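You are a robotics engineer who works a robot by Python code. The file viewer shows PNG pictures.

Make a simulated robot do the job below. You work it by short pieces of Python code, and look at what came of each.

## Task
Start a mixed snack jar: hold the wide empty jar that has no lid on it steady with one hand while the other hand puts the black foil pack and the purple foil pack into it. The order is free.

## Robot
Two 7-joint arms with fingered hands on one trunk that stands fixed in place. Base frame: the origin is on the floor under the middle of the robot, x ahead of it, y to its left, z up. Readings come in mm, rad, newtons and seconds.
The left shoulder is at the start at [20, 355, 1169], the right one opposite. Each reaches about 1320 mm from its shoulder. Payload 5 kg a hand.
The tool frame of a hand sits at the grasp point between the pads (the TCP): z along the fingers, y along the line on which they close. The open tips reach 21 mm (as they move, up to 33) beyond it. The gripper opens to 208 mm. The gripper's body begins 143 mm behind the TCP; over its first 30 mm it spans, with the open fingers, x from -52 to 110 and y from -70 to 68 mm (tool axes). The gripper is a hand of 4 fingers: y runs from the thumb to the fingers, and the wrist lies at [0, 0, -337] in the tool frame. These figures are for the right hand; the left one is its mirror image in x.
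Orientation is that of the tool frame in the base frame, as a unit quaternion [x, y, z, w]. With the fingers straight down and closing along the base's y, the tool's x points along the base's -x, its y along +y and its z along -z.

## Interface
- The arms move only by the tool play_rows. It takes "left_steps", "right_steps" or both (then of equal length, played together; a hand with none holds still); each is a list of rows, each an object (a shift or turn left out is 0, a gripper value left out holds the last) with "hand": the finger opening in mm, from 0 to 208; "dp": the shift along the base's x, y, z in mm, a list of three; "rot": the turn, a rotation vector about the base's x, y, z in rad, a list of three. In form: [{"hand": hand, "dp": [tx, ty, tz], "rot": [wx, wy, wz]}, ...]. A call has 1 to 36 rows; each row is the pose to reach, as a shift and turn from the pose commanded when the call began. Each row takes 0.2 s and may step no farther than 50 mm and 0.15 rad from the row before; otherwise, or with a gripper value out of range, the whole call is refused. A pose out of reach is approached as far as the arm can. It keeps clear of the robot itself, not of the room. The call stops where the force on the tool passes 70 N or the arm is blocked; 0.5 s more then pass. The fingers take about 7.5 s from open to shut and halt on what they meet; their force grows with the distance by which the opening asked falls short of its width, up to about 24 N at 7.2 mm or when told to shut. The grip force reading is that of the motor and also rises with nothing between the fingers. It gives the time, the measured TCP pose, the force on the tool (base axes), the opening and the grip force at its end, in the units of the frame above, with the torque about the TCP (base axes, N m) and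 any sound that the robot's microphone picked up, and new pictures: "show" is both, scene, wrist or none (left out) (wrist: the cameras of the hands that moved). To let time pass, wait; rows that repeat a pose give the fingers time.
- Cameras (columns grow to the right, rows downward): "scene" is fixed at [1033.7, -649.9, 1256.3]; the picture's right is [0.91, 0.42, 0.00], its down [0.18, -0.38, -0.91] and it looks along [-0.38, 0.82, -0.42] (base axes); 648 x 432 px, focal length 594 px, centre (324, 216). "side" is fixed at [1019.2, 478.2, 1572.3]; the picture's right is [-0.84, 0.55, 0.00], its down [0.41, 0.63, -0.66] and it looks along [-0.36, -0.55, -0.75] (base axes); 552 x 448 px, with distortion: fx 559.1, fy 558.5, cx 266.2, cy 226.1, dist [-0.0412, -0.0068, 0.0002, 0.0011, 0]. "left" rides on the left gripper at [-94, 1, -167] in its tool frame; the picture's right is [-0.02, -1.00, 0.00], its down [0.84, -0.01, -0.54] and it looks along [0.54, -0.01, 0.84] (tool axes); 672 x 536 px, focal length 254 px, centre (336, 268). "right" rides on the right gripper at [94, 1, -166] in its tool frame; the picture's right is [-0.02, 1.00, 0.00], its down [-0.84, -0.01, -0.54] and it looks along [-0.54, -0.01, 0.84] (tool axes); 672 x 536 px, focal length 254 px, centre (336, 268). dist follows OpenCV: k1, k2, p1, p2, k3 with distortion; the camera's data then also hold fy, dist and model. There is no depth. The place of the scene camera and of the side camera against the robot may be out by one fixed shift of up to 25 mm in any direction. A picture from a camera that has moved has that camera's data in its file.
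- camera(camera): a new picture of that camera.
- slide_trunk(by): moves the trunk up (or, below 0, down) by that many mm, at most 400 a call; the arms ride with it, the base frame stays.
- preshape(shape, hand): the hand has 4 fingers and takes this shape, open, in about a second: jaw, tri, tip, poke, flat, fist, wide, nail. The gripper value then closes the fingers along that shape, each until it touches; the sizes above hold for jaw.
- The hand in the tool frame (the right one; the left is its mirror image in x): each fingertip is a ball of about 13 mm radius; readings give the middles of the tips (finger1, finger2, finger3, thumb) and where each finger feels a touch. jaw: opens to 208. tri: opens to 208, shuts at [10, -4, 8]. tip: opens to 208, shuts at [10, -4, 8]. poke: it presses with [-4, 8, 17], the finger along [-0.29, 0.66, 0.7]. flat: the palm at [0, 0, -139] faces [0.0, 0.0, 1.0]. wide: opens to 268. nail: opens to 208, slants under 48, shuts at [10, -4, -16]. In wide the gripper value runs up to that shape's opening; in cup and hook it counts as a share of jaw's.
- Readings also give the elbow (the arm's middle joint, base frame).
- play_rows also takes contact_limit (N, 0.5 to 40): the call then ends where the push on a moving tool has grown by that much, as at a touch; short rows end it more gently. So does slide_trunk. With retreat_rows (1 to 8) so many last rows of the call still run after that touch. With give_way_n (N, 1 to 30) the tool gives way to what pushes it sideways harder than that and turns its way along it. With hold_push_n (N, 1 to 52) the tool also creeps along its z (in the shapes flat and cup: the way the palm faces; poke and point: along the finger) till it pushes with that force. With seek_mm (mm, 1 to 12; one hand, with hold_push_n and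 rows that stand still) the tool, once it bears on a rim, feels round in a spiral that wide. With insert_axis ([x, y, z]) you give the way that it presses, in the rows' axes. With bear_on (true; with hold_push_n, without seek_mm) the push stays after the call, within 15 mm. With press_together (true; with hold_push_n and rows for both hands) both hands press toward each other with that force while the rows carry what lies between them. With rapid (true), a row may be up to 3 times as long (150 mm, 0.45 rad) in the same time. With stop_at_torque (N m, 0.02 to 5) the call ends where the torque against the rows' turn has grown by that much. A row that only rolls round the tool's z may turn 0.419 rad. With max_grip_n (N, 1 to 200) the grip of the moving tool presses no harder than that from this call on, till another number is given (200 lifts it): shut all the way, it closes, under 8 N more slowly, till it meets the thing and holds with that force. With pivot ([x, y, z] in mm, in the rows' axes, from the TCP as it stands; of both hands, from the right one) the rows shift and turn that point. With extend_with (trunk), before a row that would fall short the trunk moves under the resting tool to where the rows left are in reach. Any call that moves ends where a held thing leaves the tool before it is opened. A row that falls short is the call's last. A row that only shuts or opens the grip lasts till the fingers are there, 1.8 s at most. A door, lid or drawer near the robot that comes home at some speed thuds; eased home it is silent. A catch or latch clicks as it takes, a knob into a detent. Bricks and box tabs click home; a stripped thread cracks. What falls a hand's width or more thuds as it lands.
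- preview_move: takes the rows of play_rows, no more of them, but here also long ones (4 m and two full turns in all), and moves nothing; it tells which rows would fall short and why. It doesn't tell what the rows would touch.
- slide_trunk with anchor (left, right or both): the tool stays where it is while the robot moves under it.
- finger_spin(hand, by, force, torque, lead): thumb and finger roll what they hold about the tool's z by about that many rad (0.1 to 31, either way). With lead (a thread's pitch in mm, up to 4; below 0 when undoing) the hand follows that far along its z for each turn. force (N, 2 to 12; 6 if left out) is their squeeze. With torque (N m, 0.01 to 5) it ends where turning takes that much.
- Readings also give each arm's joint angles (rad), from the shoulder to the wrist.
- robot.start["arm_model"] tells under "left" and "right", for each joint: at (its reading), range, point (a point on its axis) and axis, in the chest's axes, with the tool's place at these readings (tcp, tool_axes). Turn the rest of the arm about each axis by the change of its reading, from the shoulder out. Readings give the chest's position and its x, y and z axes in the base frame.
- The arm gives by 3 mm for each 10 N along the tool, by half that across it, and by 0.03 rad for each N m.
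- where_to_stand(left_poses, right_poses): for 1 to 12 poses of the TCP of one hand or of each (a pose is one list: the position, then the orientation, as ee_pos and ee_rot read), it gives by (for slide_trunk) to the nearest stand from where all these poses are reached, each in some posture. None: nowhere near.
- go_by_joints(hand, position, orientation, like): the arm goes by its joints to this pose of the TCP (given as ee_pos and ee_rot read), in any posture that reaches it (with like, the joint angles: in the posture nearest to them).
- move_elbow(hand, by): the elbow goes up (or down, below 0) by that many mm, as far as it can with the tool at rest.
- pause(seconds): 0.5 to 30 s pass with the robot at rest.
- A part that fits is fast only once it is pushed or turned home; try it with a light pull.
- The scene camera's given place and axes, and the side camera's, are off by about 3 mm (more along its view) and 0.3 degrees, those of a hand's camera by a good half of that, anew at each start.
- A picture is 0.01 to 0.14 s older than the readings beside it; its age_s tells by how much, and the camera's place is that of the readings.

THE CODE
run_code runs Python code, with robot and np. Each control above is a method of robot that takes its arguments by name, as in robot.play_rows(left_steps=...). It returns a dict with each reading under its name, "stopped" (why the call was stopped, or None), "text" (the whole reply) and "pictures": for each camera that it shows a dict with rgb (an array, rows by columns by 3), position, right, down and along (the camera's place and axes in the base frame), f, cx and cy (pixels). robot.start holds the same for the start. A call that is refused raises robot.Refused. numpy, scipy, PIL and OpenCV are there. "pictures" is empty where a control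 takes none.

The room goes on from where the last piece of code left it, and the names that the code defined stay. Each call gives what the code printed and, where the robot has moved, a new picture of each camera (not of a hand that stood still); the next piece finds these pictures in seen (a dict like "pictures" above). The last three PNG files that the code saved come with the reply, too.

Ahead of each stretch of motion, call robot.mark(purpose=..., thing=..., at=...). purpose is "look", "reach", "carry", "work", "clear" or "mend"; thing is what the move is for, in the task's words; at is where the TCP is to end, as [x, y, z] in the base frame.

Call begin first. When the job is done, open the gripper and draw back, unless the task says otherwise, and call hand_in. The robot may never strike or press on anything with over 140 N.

Request:
begin()

```text
The code runs in /workdir/runs/start0.
time_s: 0.0
left_ee_pos: [619.1, 269.8, 1073.1]
left_ee_rot: [0.0, 1.0, -0.001, 0.0]
left_contact_force: [0.8, 0.5, 0.0]
left_ft_torque: [0.0, 0.0, -0.01]
left_finger_gap: 207.7
left_finger_force: 0.0
left_shape: jaw
left_fingertips: [[-28.9, 116.6, 7.8], [29.7, 117.3, 8.1], [28.4, -117.2, 7.9], [-28.9, -116.7, 7.9]]
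left_joint angles: [1.756, 0.726, -1.311, 1.847, -1.321, 1.894, -0.389]
left_elbow: [417.0, 664.8, 1252.5]
right_ee_pos: [534.9, -200.1, 1046.9]
right_ee_rot: [0.0, 1.0, 0.0, 0.0]
right_contact_force: [0.3, -0.8, 0.7]
right_ft_torque: [0.01, -0.03, 0.0]
right_finger_gap: 207.6
right_finger_force: 0.0
right_shape: jaw
right_fingertips: [[29.5, 114.9, 9.6], [-29.4, 115.7, 9.6], [-29.6, -116.2, 8.9], [29.6, -116.6, 7.7]]
right_joint angles: [2.051, 0.686, -1.667, 2.035, -1.148, 1.593, 2.908]
right_elbow: [390.4, -650.2, 1357.7]
trunk travel left (down, up): [-546.0, 75.0]
chest position: [0.1, 0.9, 1168.4]
chest axes: [[1.0, 0.0, -0.0017], [0.0, 1.0, 0.0], [0.0017, 0.0, 1.0]]
at 0 s; pictures: scene, right, left, side
```

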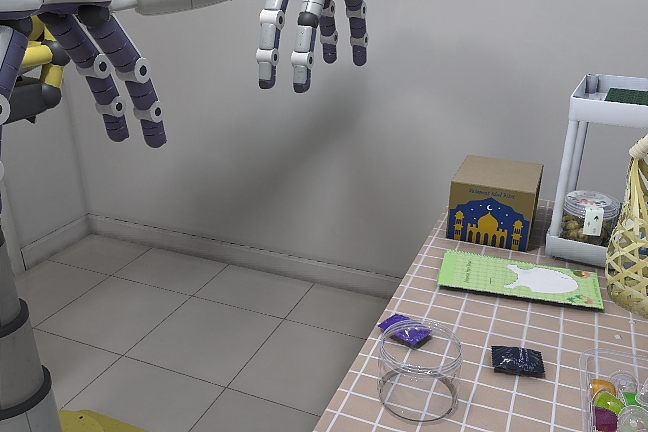

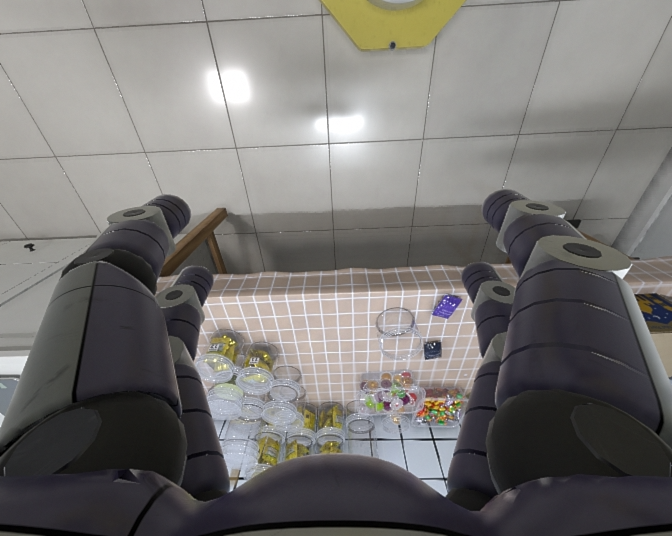

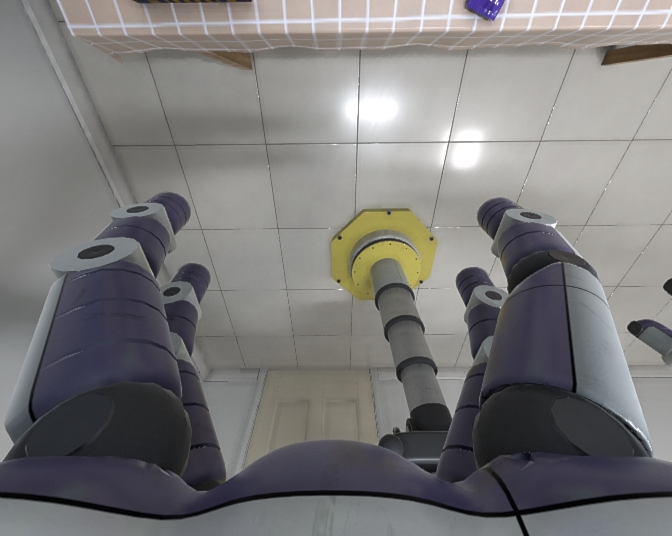

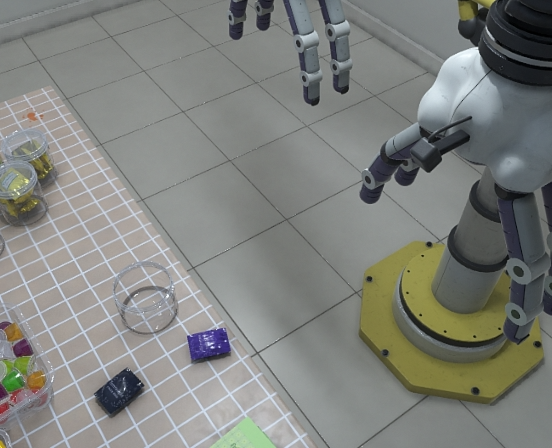

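```python
from PIL import Image
import cv2, json
S=robot.start
print(S.keys())
P=S['pictures']
for k,v in P.items():
    print(k,{a:(b if a!='rgb' else b.shape) for a,b in v.items()})
print(json.dumps(S['arm_model'],default=lambda o:np.array(o).tolist()))
def crop(pic,box,s,name):
    im=Image.fromarray(pic['rgb']).crop(box)
    im=im.resize((im.width*s,im.height*s),Image.BICUBIC); im.save(name)
crop(P['scene'],(360,290,570,432),5,'a.png')
crop(P['side'],(80,245,250,430),5,'b.png')
crop(P['right'],(340,270,490,400),6,'c.png')
```

```text
dict_keys(['stopped', 'text', 'time_s', 'left_ee_pos', 'left_ee_rot', 'left_contact_force', 'left_ft_torque', 'left_finger_gap', 'left_finger_force', 'left_shape', 'left_fingertips', 'left_joint angles', 'left_elbow', 'right_ee_pos', 'right_ee_rot', 'right_contact_force', 'right_ft_torque', 'right_finger_gap', 'right_finger_force', 'right_shape', 'right_fingertips', 'right_joint angles', 'right_elbow', 'trunk travel left (down, up)', 'chest position', 'chest axes', 'pictures', 'arm_model'])
scene {'position': array([1033.7, -649.9, 1256.3]), 'right': array([0.9071, 0.421 , 0.    ]), 'down': array([ 0.1772, -0.3817, -0.9071]), 'along': array([-0.3819,  0.8228, -0.4208]), 'f': 593.5, 'cx': 324.0, 'cy': 216.0, 'age_s': 0.083, 'rgb': (432, 648, 3)}
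right {'position': array([ 442.7, -198.3, 1214. ]), 'right': array([1.490e-02, 9.999e-01, 6.000e-04]), 'down': array([ 0.8426, -0.0129,  0.5384]), 'along': array([ 0.5383, -0.0075, -0.8427]), 'f': 254.4, 'cx': 336.0, 'cy': 268.0, 'age_s': 0.081, 'rgb': (536, 672, 3)}
left {'position': array([ 711.1,  271.3, 1240.3]), 'right': array([ 0.0151, -0.9999,  0.0029]), 'down': array([-0.8412, -0.0112,  0.5407]), 'along': array([-0.5406, -0.0105, -0.8412]), 'f': 254.4, 'cx': 336.0, 'cy': 268.0, 'age_s': 0.105, 'rgb': (536, 672, 3)}
side {'position': array([1019.2,  478.2, 1572.3]), 'right': array([-0.8382,  0.5454,  0.    ]), 'down': array([ 0.4102,  0.6304, -0.6591]), 'along': array([-0.3594, -0.5524, -0.7521]), 'f': 559.1, 'cx': 266.2, 'cy': 226.1, 'fy': 558.5, 'dist': array([-0.0412, -0.0068,  0.0002,  0.0011,  0.    ]), 'model': 'radial', 'age_s': 0.088, 'rgb': (448, 552, 3)}
{"left": {"at": [1.75563, 0.72588, -1.31057, 1.84743, -1.32069, 1.89438, -0.38903], "range": [[-1.15192, 2.96706], [-0.40143, 2.56563], [-2.56563, 2.56563], [0.03491, 2.51327], [-2.86234, 2.86234], [-2.00713, 2.00713], [-3.00197, 3.00197]], "point": [[20.0, 268.6, 0.0], [20.0, 355.3, 0.0], [132.4, 456.8, 21.0], [416.4, 666.7, 83.8], [502.8, 551.2, 140.6], [618.1, 270.8, 242.7], [618.0, 270.7, 187.7]], "axis": [[0.0, -1.0, 0.0], [-0.1838, 0.0, 0.983], [-0.7352, -0.6638, -0.1374], [0.3455, -0.1924, -0.9185], [-0.3604, 0.8765, -0.3192], [0.925, 0.3799, -0.0011], [0.0005, 0.0017, 1.0]], "slides": [false, false, false, false, false, false, false], "tcp": [617.9, 270.3, -94.5], "tool_axes": [[-1.0, -0.0006, 0.0005], [-0.0006, 1.0, -0.0017], [-0.0005, -0.0017, -1.0]]}, "right": {"at": [2.04989, 0.68626, -1.66661, 2.03575, -1.14878, 1.59418, 2.90807], "range": [[-1.15192, 2.96706], [-0.40143, 2.56563], [-2.56563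, 2.56563], [0.03491, 2.51327], [-2.86234, 2.86234], [-2.00713, 2.00713], [-3.00197, 3.00197]], "point": [[20.0, -268.6, 0.0], [20.0, -355.3, 0.0], [125.0, -452.2, 54.5], [392.3, -649.6, 189.4], [460.1, -511.5, 208.3], [534.3, -200.4, 216.0], [534.4, -200.4, 161.0]], "axis": [[0.0, -1.0, 0.0], [0.461, 0.0, -0.8874], [0.6865, -0.6337, 0.3566], [-0.4051, 0.074, 0.9113], [0.232, 0.9724, 0.0242], [-0.9727, 0.2321, -0.0017], [0.0019, 0.0004, -1.0]], "slides": [false, false, false, false, false, false, false], "tcp": [534.9, -200.3, -121.1], "tool_axes": [[-1.0, 0.0007, -0.0019], [0.0007, 1.0, 0.0004], [0.0019, 0.0004, -1.0]]}}
at 0 s; pictures: a.png, b.png, c.png
```

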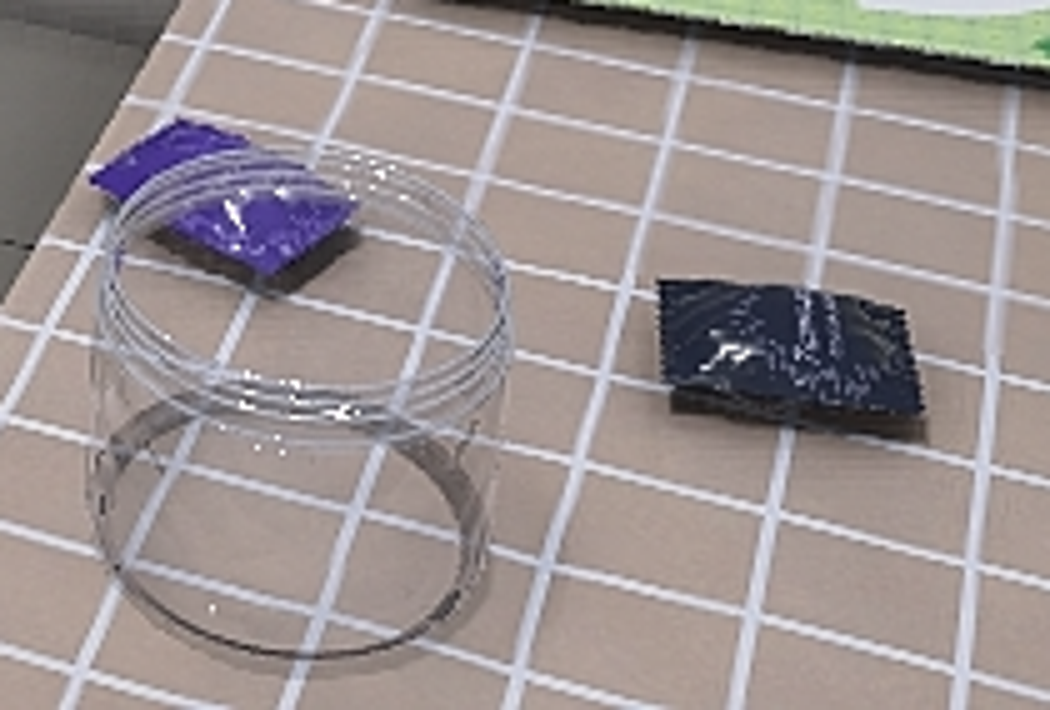

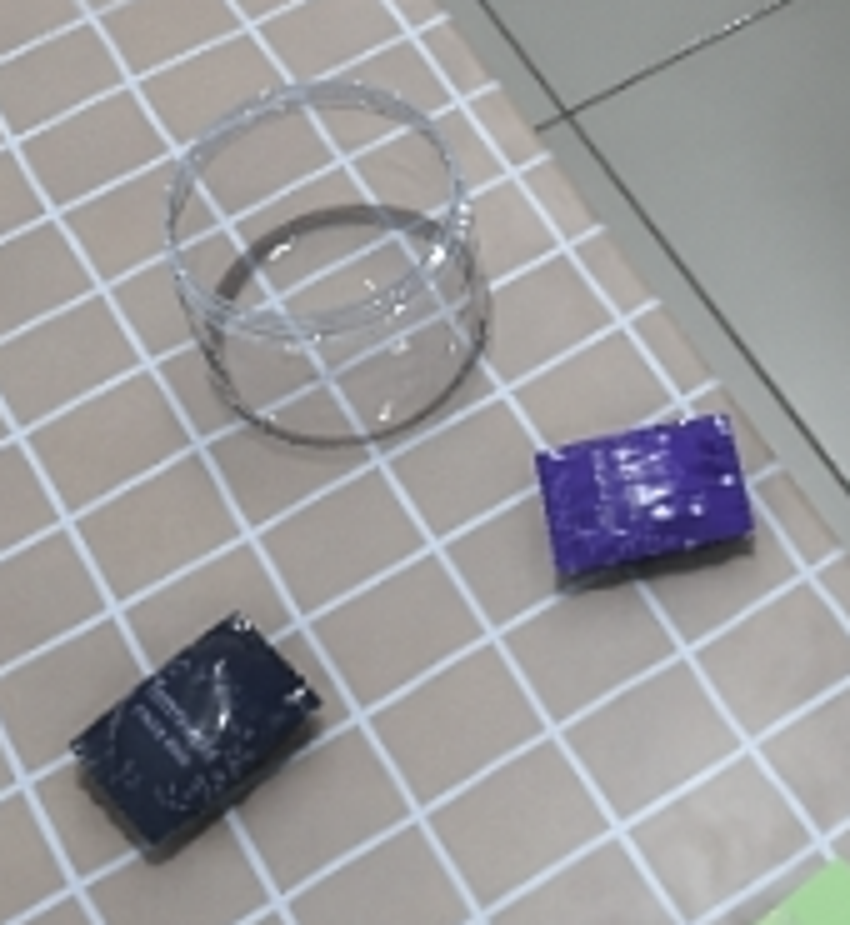

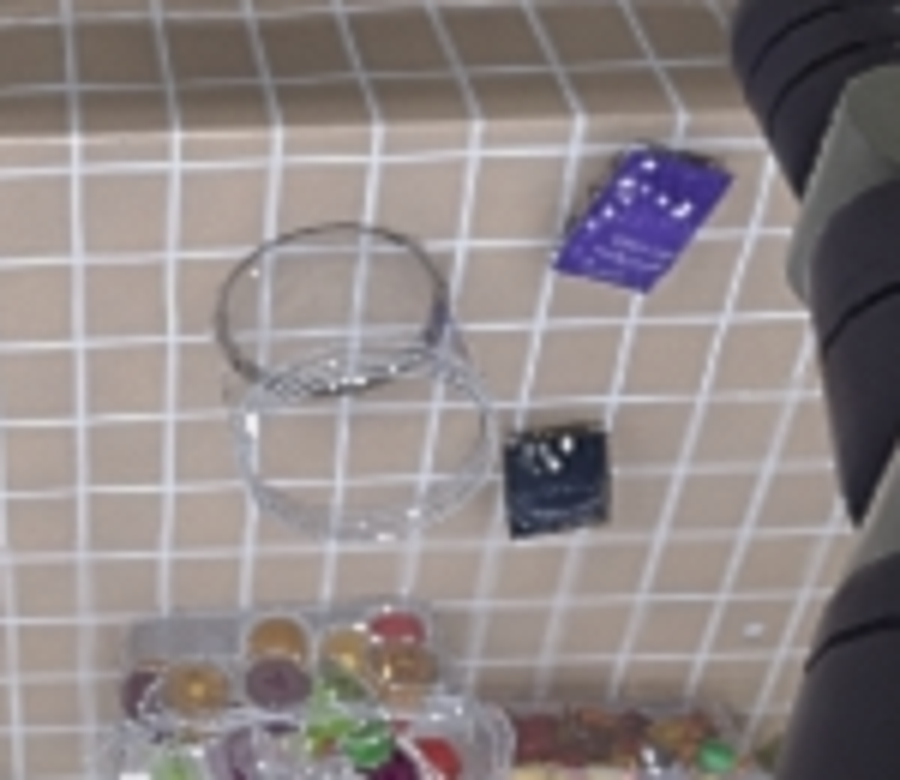

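```python
crop(P['right'],(185,310,400,480),6,'a.png')
crop(P['left'],(440,0,540,60),8,'b.png')
def ray(pic,u,v):
    x=(u-pic['cx'])/pic['f']; y=(v-pic['cy'])/pic.get('fy',pic['f'])
    if 'dist' in pic:
        K=np.array([[pic['f'],0,pic['cx']],[0,pic['fy'],pic['cy']],[0,0,1]])
        x,y=cv2.undistortPoints(np.array([[[u,v]]],float),K,np.array(pic['dist']))[0,0]
    d=x*np.array(pic['right'])+y*np.array(pic['down'])+np.array(pic['along'])
    return np.array(pic['position'],float),d/np.linalg.norm(d)
def proj(pic,X):
    X=np.atleast_2d(X)-pic['position']
    x=X@pic['right'];y=X@pic['down'];z=X@pic['along']
    x=x/z;y=y/z
    if 'dist' in pic:
        k1,k2,p1,p2,k3=pic['dist'];r=x*x+y*y;c=1+k1*r+k2*r*r+k3*r**3
        x,y=x*c+2*p1*x*y+p2*(r+2*x*x),y*c+p1*(r+2*y*y)+2*p2*x*y
    return np.c_[x*pic['f']+pic['cx'],y*pic.get('fy',pic['f'])+pic['cy']]
def tri(rays):
    A=np.zeros((3,3));b=np.zeros(3)
    for o,d in rays:
        M=np.eye(3)-np.outer(d,d);A+=M;b+=M@o
    X=np.linalg.solve(A,b)
    return X,[round(float(np.linalg.norm(np.cross(X-o,d))),1) for o,d in rays]
def onz(pic,u,v,z):
    o,d=ray(pic,u,v);return o+d*(z-o[2])/d[2]
sc=lambda u,v:(360+u/5,290+v/5)
sd=lambda u,v:(80+u/5,245+v/5)
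rt=lambda u,v:(340+u/6,270+v/6)
pts={'p1':(sc(88,179),sd(729,413),rt(628,148)),'p2':(sc(180,118),sd(754,533),rt(734,175)),'p3':(sc(361,205),sd(557,574),rt(647,293)),'p4':(sc(266,277),sd(535,453),rt(555,267)),
'b1':(sc(668,390),sd(238,611),rt(503,438)),'b2':(sc(657,280),sd(322,703),rt(607,431)),'b3':(sc(906,306),sd(153,846),rt(608,523)),'b4':(sc(925,414),sd(70,746),rt(510,539))}
for k,(a,b,c) in pts.items():
    r=[ray(P['scene'],*a),ray(P['side'],*b),ray(P['right'],*c)]
    print(k,*tri(r[:2]),*tri(r),*tri(r[1:]))
```

```text
p1 [806.24131407  28.21620047 750.75786194] [1.9, 1.9] [807.14121816  34.80311653 755.89979543] [8.4, 3.9, 9.4] [808.84516658  38.9807943  763.65169644] [4.0, 4.0]
p2 [820.88408854  70.78159854 749.27069635] [2.9, 2.9] [821.54456294  77.73458771 755.03074178] [9.2, 5.0, 10.3] [823.79438564  81.99673135 763.0297226 ] [4.9, 4.9]
p3 [882.3148341   49.5551198  750.44793479] [3.0, 3.0] [882.54656312  57.24326458 755.80000376] [9.3, 5.5, 10.6] [884.17555482  61.65417115 764.20012963] [5.4, 5.4]
p4 [867.48901217   5.98352141 750.50249367] [2.9, 2.9] [867.68373792  15.38902374 755.93168437] [10.4, 6.4, 12.3] [869.1976336   20.74180854 765.65254892] [6.4, 6.4]
b1 [975.88371272   5.5263862  749.82839571] [2.1, 2.1] [974.95569422  14.80801367 752.78298876] [8.1, 7.3, 11.2] [974.28653893  18.95703237 761.47573628] [7.2, 7.2]
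b2 [965.68344074  49.66172374 751.00350665] [3.1, 3.1] [965.28812472  57.92757577 755.65386244] [9.0, 6.3, 10.7] [965.87174156  62.12882182 764.32907532] [6.1, 6.1]
b3 [1029.10587314   65.18712758  752.18630092] [3.1, 3.1] [1028.34030441   72.66978756  755.66155655] [7.6, 6.3, 9.5] [1028.29636506   76.04644322  763.18542251] [6.0, 6.0]
b4 [1038.54123839   21.11639826  752.04332187] [2.8, 2.8] [1038.02704608   29.19983498  755.77057367] [8.2, 6.1, 10.0] [1037.52915547   33.22531727  764.14717403] [5.8, 5.8]
at 0 s; pictures: a.png, b.png
```

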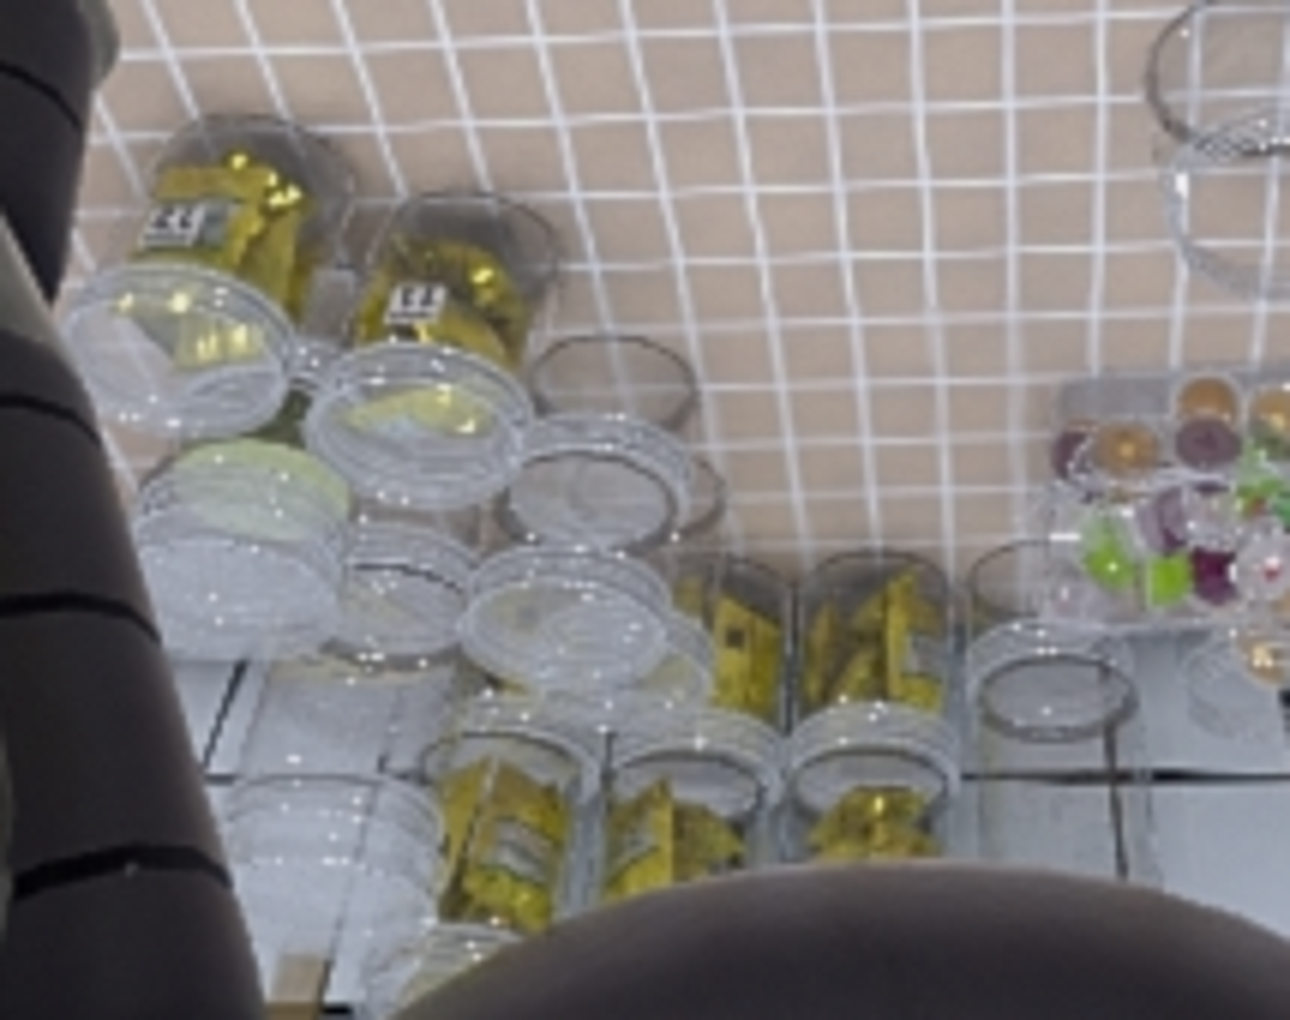

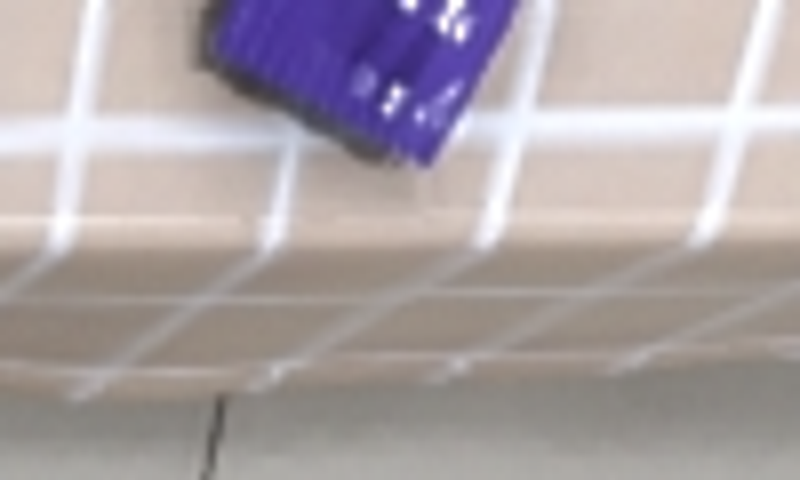

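```python
from scipy.spatial.transform import Rotation as R
from PIL import ImageDraw
def tips(r,h):
    return np.array(r[h+'_ee_pos'])+R.from_quat(r[h+'_ee_rot']).apply(np.array(r[h+'_fingertips']))
T=np.vstack([tips(S,'left'),tips(S,'right')])
def cropd(pic,box,s,name,pts=None,circ=None,lines=None):
    im=Image.fromarray(pic['rgb']).crop(box)
    im=im.resize((im.width*s,im.height*s),Image.BICUBIC); d=ImageDraw.Draw(im)
    f=lambda X:(proj(pic,X)-np.array(box[:2]))*s
    if pts is not None:
        for X,(u,v) in zip(pts,f(pts)):
            d.ellipse((u-2,v-2,u+2,v+2),fill='red')
            if circ:
                r=circ*pic['f']/((X-pic['position'])@pic['along'])*s
                if r>0:d.ellipse((u-r,v-r,u+r,v+r),outline='red')
    for L in (lines or []):
        d.line([tuple(p) for p in f(L)],fill='lime',width=1)
    im.save(name)
cropd(P['scene'],(80,20,390,170),4,'a.png',T,13)
cropd(P['side'],(210,0,440,220),5,'b.png',T,13)
cropd(P['side'],(470,270,552,360),6,'c.png',T,13)
print(T);print(proj(P['scene'],T));print(proj(P['side'],T))
```

```text
[[ 648.          386.38416682 1065.06681583]
 [ 589.4         387.08356542 1064.76541643]
 [ 590.7         152.58443442 1065.43441557]
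 [ 648.          153.08443342 1065.43341557]
 [ 505.4         -85.2        1037.3       ]
 [ 564.3         -84.4        1037.3       ]
 [ 564.5        -316.3        1038.        ]
 [ 505.3        -316.7        1039.2       ]]
[[371.46528639  56.46169831]
 [342.0418453   54.2173695 ]
 [282.24976685  77.91379378]
 [316.10812955  81.23307145]
 [135.06050119 129.53848308]
 [172.77385956 135.13799564]
 [ 13.76123803 202.44725719]
 [-30.68692021 191.01384047]]
[[521.80317026 347.49572444]
 [558.827414   320.92329968]
 [407.88012116 189.51354377]
 [373.87249767 207.50729466]
 [342.82184084  93.86971766]
 [313.61751481 106.17802839]
 [237.3573184   40.60883783]
 [264.7634241   30.66545485]]
at 0 s; pictures: a.png, b.png, c.png
```

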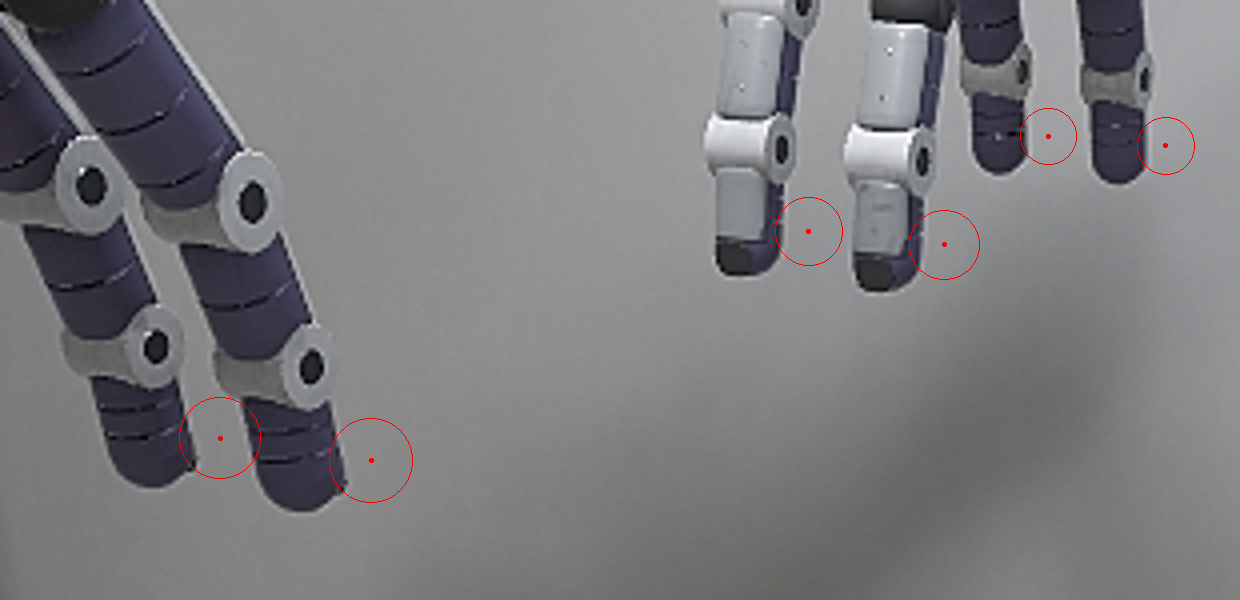

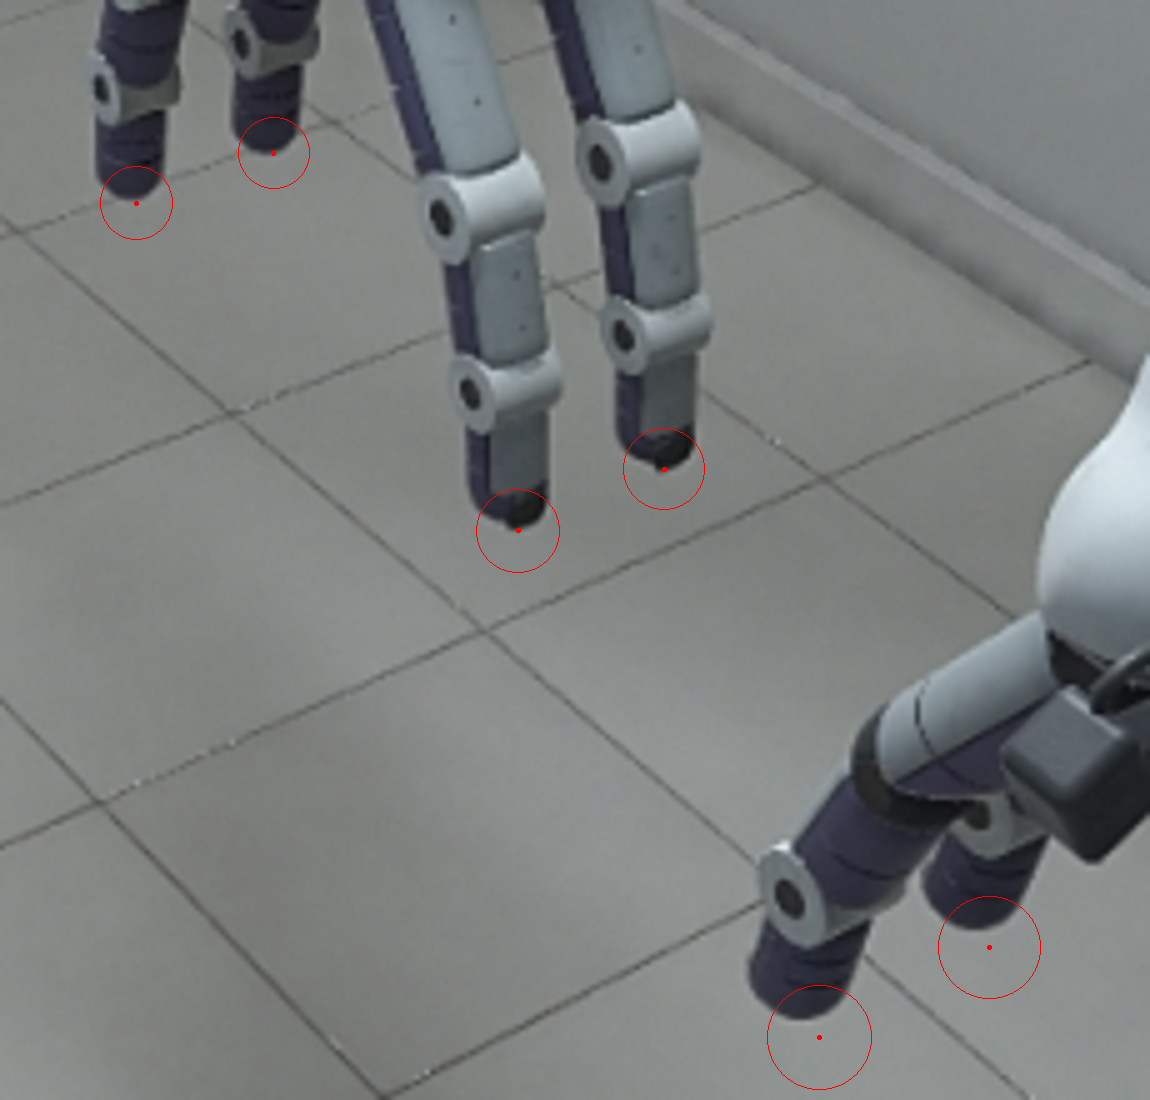

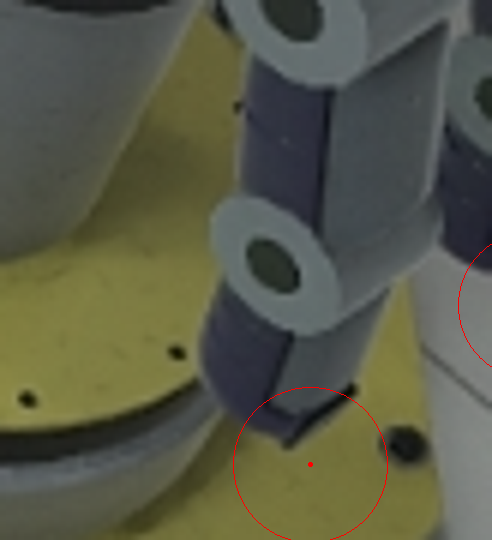

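```python
from scipy.optimize import least_squares
tipobs=[('scene',i,(80+u/4,20+v/4)) for i,(u,v) in {0:(1118,157),1:(999,147),2:(748,243),3:(886,258),4:(151,447),5:(301,469)}.items()]
tipobs+=[('side',i,(210+u/5,v/5)) for i,(u,v) in {2:(972,880),3:(800,968),4:(656,424),5:(508,484),6:(130,164),7:(266,119)}.items()]
tipobs+=[('side',0,(470+275/6,270+360/6))]
obs=[]
for k,(a,b,c) in pts.items(): obs+=[('scene',k,a),('side',k,b),('right',k,c)]
obs+=[('left','p1',(440+428/8,168/8)),('left','p2',(440+208/8,52/8))]
names=list(pts); cams=['scene','side','right','left']
def adj(pic,dp,dr):
    q=dict(pic);q['position']=np.array(pic['position'])+dp;Rm=R.from_rotvec(dr)
    for a in('right','down','along'):q[a]=Rm.apply(pic[a])
    return q
def mk(x):
    return {c:adj(P[c],x[3+6*i:6+6*i]+(x[:3] if i<2 else 0),x[6+6*i:9+6*i]) for i,c in enumerate(cams)}
def res(x):
    C=mk(x);X=x[27:].reshape(-1,3);r=[x[:3]/20]
    for i in range(4):
        k=1 if i<2 else .6
        r+=[x[3+6*i:6+6*i]/(2.5*k),x[6+6*i:9+6*i]/(0.004*k)]
    for c,i,uv in tipobs:r.append((proj(C[c],T[i])[0]-uv)/1.0)
    for c,k,uv in obs:r.append((proj(C[c],X[names.index(k)])[0]-uv)/0.6)
    return np.concatenate(r)
X0=[tri([ray(P['scene'],*pts[k][0]),ray(P['side'],*pts[k][1])])[0] for k in names]
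f=least_squares(res,np.r_[np.zeros(27),np.ravel(X0)],x_scale='jac')
np.set_printoptions(precision=3,suppress=True,linewidth=160)
print(f.cost,f.x[:3],f.x[3:27].reshape(4,6));PX=dict(zip(names,f.x[27:].reshape(-1,3)));print(PX)
cal=f.x.copy();C=mk(cal)
def circle(c,r,z,n=90):
    t=np.linspace(0,2*np.pi,n);return np.c_[c[0]+r*np.cos(t),c[1]+r*np.sin(t),np.full(n,z)]
rim={'scene':[sc(*p) for p in[(104,255),(310,142),(511,290),(300,397),(160,177),(440,181)]],'side':[sd(*p) for p in [(167,225),(320,79),(467,190),(300,325)]],'right':[rt(*p) for p in [(236,440),(380,540),(494,440)]]}
base={'scene':[sc(*p) for p in[(310,658),(130,585),(440,615),(200,637),(483,540)]],'side':[sd(*p) for p in [(340,444),(230,400),(450,390),(487,320)]],'right':[rt(*p) for p in [(220,320),(340,226),(446,295),(250,255)]]}
def fitc(ob,x0):
    def rr(x):return np.array([np.linalg.norm(onz(C[c],*uv,x[2])[:2]-x[:2])-x[3] for c in ob for uv in ob[c]])
    g=least_squares(rr,x0);print(g.x,g.fun);return g.x
RIM=fitc(rim,[900,-60,820,50]);BASE=fitc(base,[900,-60,740,50])
L=[circle(RIM,RIM[3],RIM[2]),circle(BASE,BASE[3],BASE[2])]
cropd(C['scene'],(360,290,570,432),5,'a.png',np.array(list(PX.values())),None,L)
cropd(C['side'],(80,245,250,430),5,'b.png',np.array(list(PX.values())),None,L)
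cropd(C['right'],(340,270,490,400),6,'c.png',np.array(list(PX.values())),None,L)
```

```text
16.426032026213605 [ 9.894 15.566 -4.55 ] [[ 0.806 -0.74   0.768  0.005  0.002 -0.005]
 [-0.651  0.983 -0.839  0.001  0.003  0.001]
 [ 0.002 -1.046 -0.053 -0.001 -0.    -0.002]
 [ 1.656 -0.125  0.459 -0.    -0.002  0.001]]
{'p1': array([816.78 ,  48.231, 749.891]), 'p2': array([831.196,  91.271, 748.894]), 'p3': array([892.686,  70.059, 749.825]), 'p4': array([877.616,  27.303, 749.653]), 'b1': array([985.84 ,  26.134, 747.559]), 'b2': array([975.866,  70.05 , 749.868]), 'b3': array([1039.236,   84.909,  750.445]), 'b4': array([1048.692,   40.87 ,  750.157])}
[908.041 -57.355 820.224  49.286] [-1.011  2.095 -1.53   0.556 -1.987  1.716 -2.494 -1.284  1.493  0.78   3.197  1.247 -2.778]
[907.899 -57.439 743.016  47.717] [ 0.411 -0.29  -0.816  1.105  0.809  0.072 -0.159 -1.092  0.476 -1.277 -0.602  0.681  0.681]
at 0 s; pictures: a.png, b.png, c.png
```

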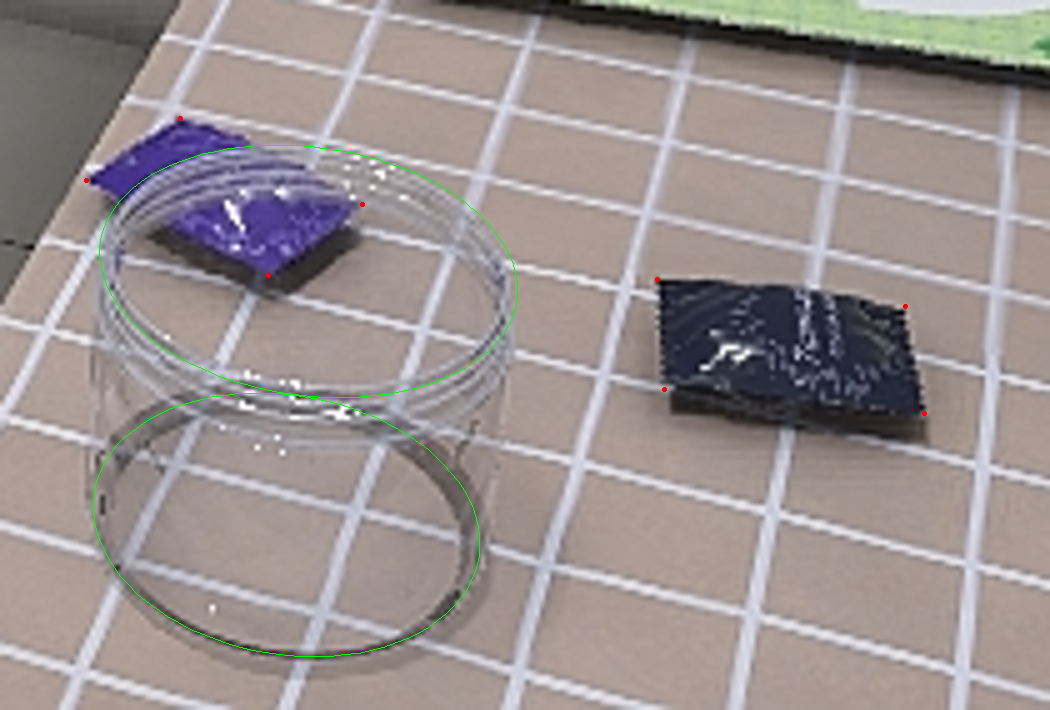

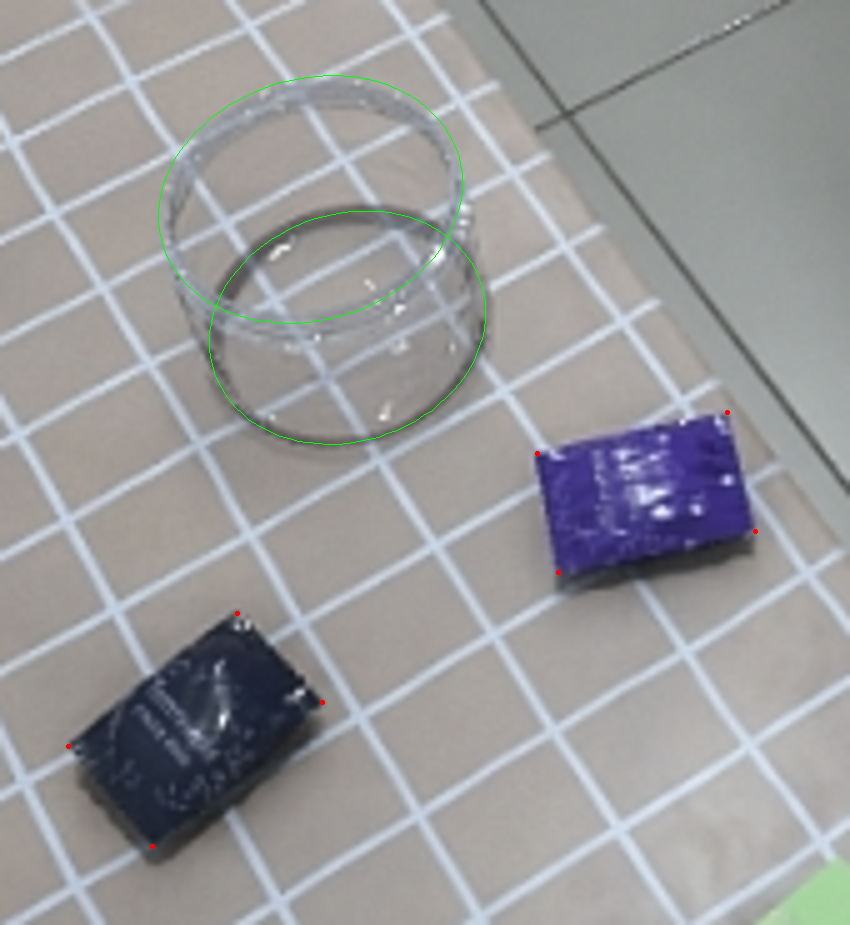

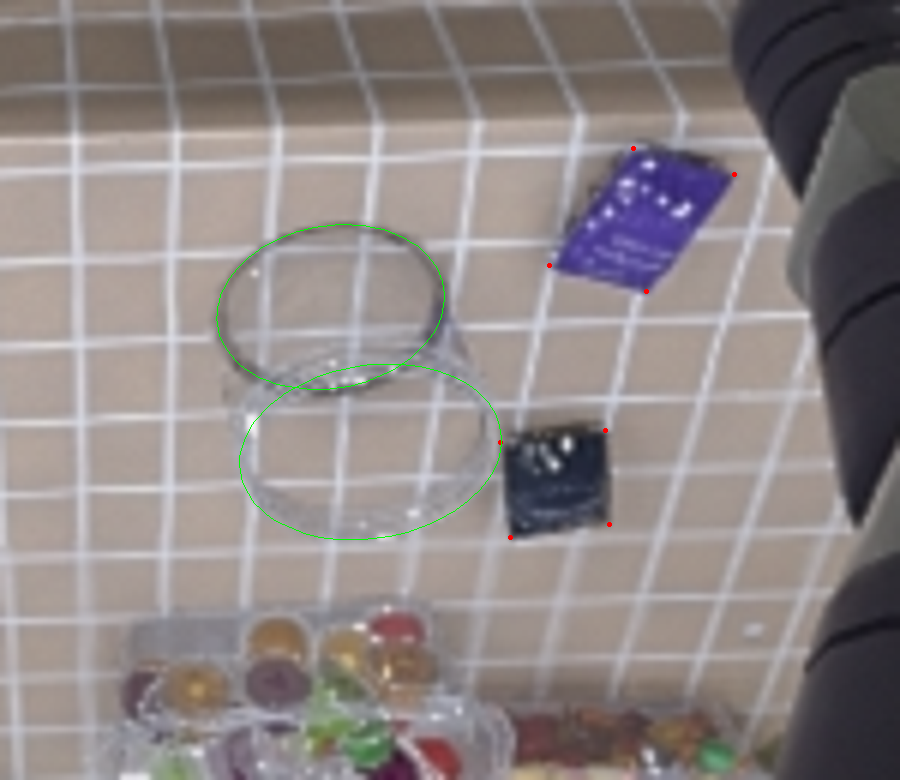

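```python
def ortho(pic,z,x0,x1,y0,y1,s=1):
    xs=np.arange(x1,x0,-1/s);ys=np.arange(y1,y0,-1/s)
    Y,X=np.meshgrid(ys,xs)
    uv=proj(pic,np.c_[X.ravel(),Y.ravel(),np.full(X.size,z)])-0.5
    return cv2.remap(pic['rgb'],uv[:,0].reshape(X.shape).astype('f4'),uv[:,1].reshape(X.shape).astype('f4'),cv2.INTER_CUBIC)
def hp(a):
    a=a[...,2].astype('f4');a=a-cv2.GaussianBlur(a,(0,0),6);return a/a.std()
for z in range(732,750,2):
    o=[hp(ortho(C[c],z,830,1060,100,160)) for c in('scene','side')]
    o2=[hp(ortho(C[c],z,830,1000,-330,-170)) for c in('right','side')]
    print(z,(o[0]*o[1]).mean().round(3),(o2[0]*o2[1]).mean().round(3))
for c,n in zip(('scene','side','right'),'abc'):
    im=Image.fromarray(ortho(C[c],740,700,1350,-650,550));d=ImageDraw.Draw(im)
    for x in range(700,1351,100):d.line((0,1350-x,1200,1350-x),fill='cyan');d.text((2,1350-x),str(x),fill='red')
    for y in range(-600,551,100):d.line((550-y,0,550-y,650),fill='cyan');d.text((552-y,2),str(y),fill='red')
    im.save(n+'.png')
```

```text
732 0.233 -0.138
734 0.212 0.027
736 0.101 0.27
738 0.117 0.585
740 0.692 0.664
742 0.07 0.225
744 0.16 -0.284
746 0.247 -0.415
748 0.279 -0.297
at 0 s; pictures: a.png, b.png, c.png
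```

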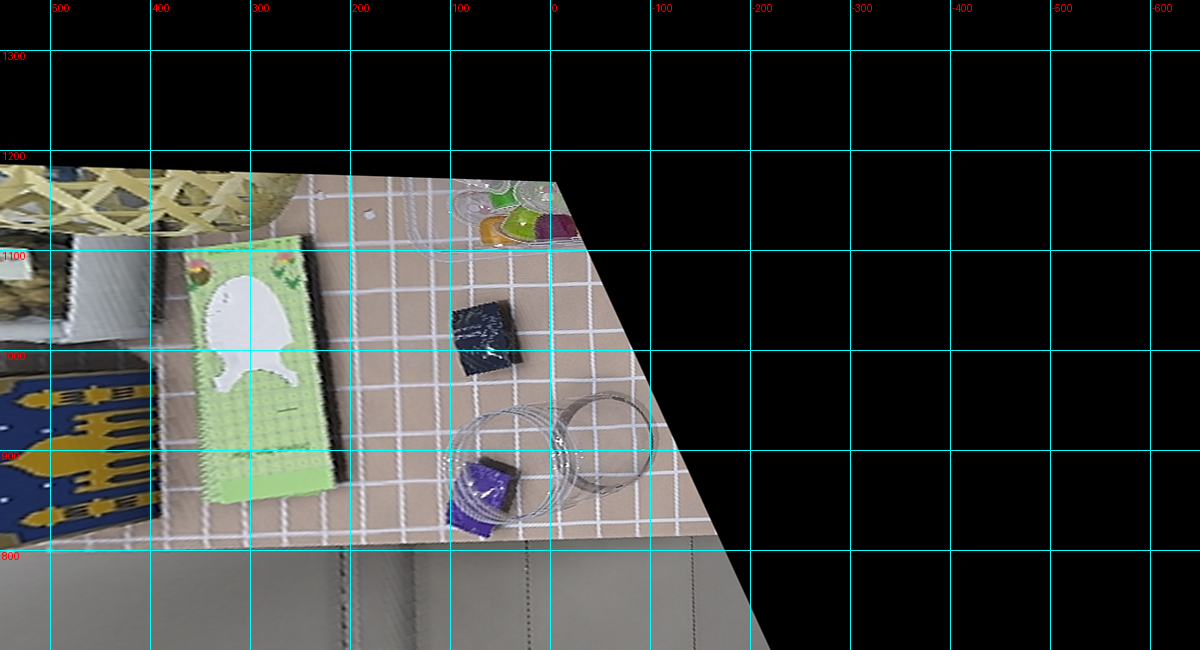

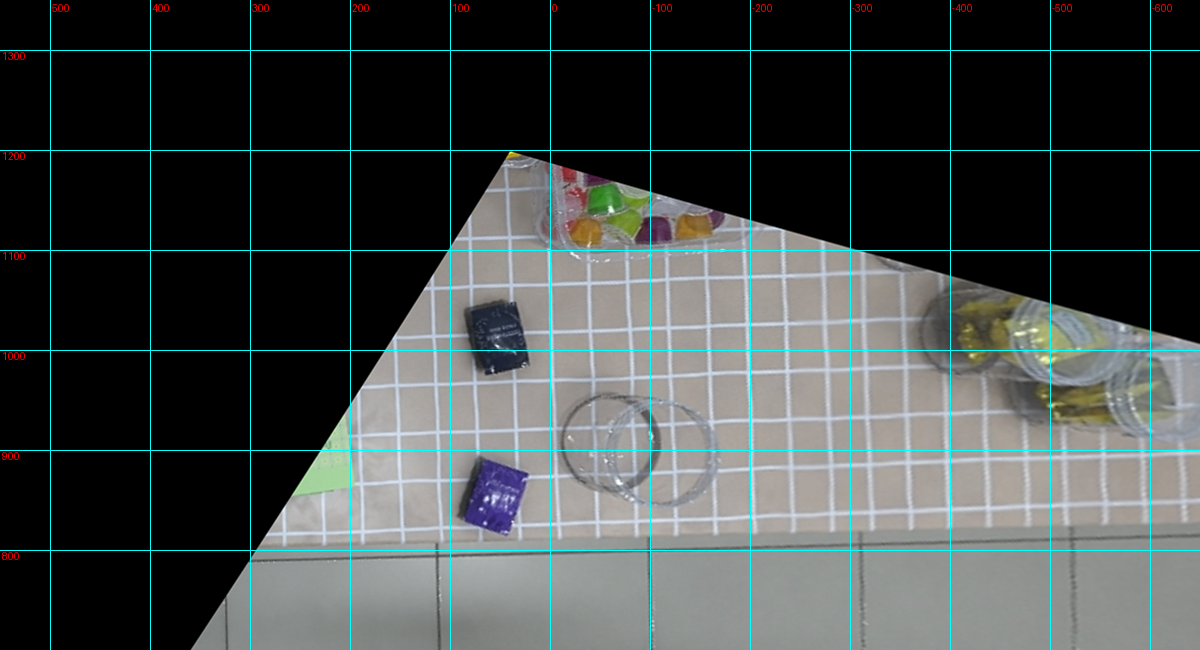

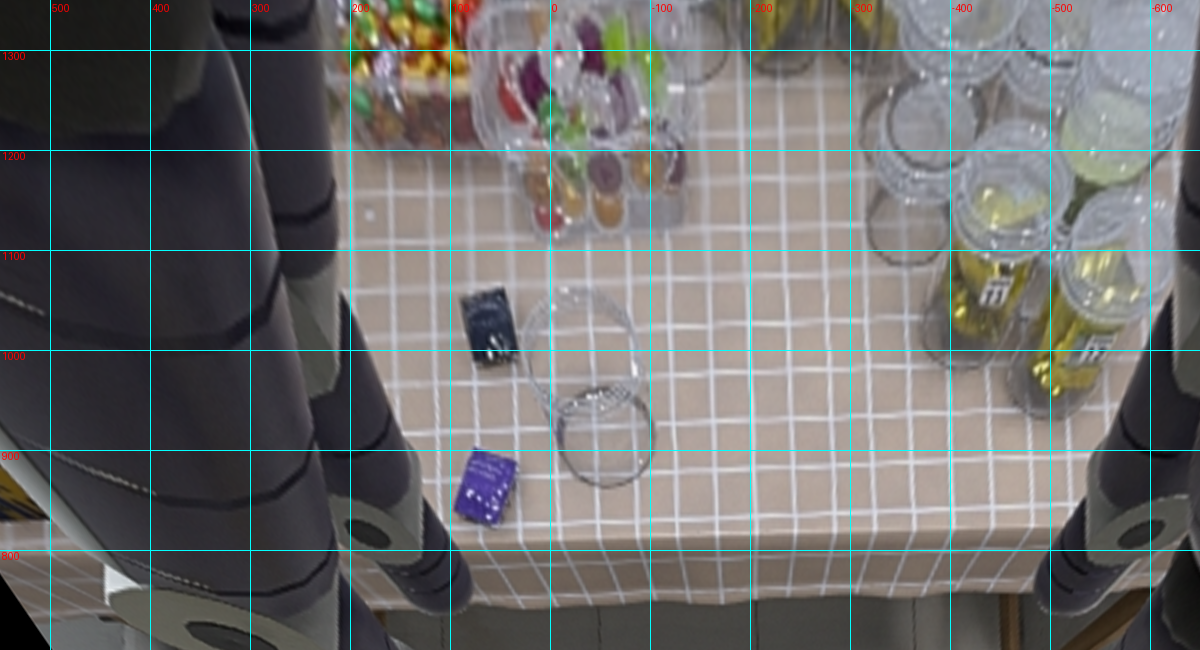

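```python
def totool(r,h,X):return R.from_quat(r[h+'_ee_rot']).inv().apply(X-np.array(r[h+'_ee_pos']))
for n,a,b in[('R1dip',(311,368),(470,393)),('R1pip',(252,203),(440,216)),('R0dip',(155,347),(623,335)),('R0pip',(91,185),(600,159))]:
    X,e=tri([ray(C['scene'],80+a[0]/4,20+a[1]/4),ray(C['side'],210+b[0]/5,b[1]/5)]);print(n,totool(S,'right',X),e)
R0=R.from_quat([0,1,0,0])
def ori(yaw,tilt): # tilt: fingers swing from straight down toward azimuth yaw
    return R.from_euler('z',yaw,degrees=True)*R.from_euler('y',-tilt,degrees=True)*R0
PUR=np.mean([PX[k] for k in('p1','p2','p3','p4')],0);BLK=np.mean([PX[k] for k in('b1','b2','b3','b4')],0);print(PUR,BLK)
for nm,p,yaw in(('pur',PUR,-19),('blk',BLK,13)):
    for t in(0,10,20,30):
        r=robot.where_to_stand(left_poses=[[p[0],p[1],765]+list(ori(yaw,t).as_quat())]);print(nm,t,r['text'])
crop(P['side'],(350,0,552,360),3,'a.png')
crop(P['scene'],(0,0,200,170),5,'b.png')
```

```text
R1dip [-42.995 110.758 -25.682] [0.3, 0.3]
R1pip [-44.374  92.575 -77.429] [0.5, 0.5]
R0dip [ 16.313 110.779 -25.718] [0.2, 0.2]
R0pip [ 14.911  93.031 -77.977] [0.7, 0.7]
[854.569  59.216 749.566] [1012.409   55.491  749.507]
pur 0 by: 0.0
pur 10 by: 0.0
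pur 20 by: 0.0
pur 30 by: 0.0
blk 0 by: None
blk 10 by: None
blk 20 by: -200.0
blk 30 by: -100.0
at 0 s; pictures: scene, side, a.png, b.png
```

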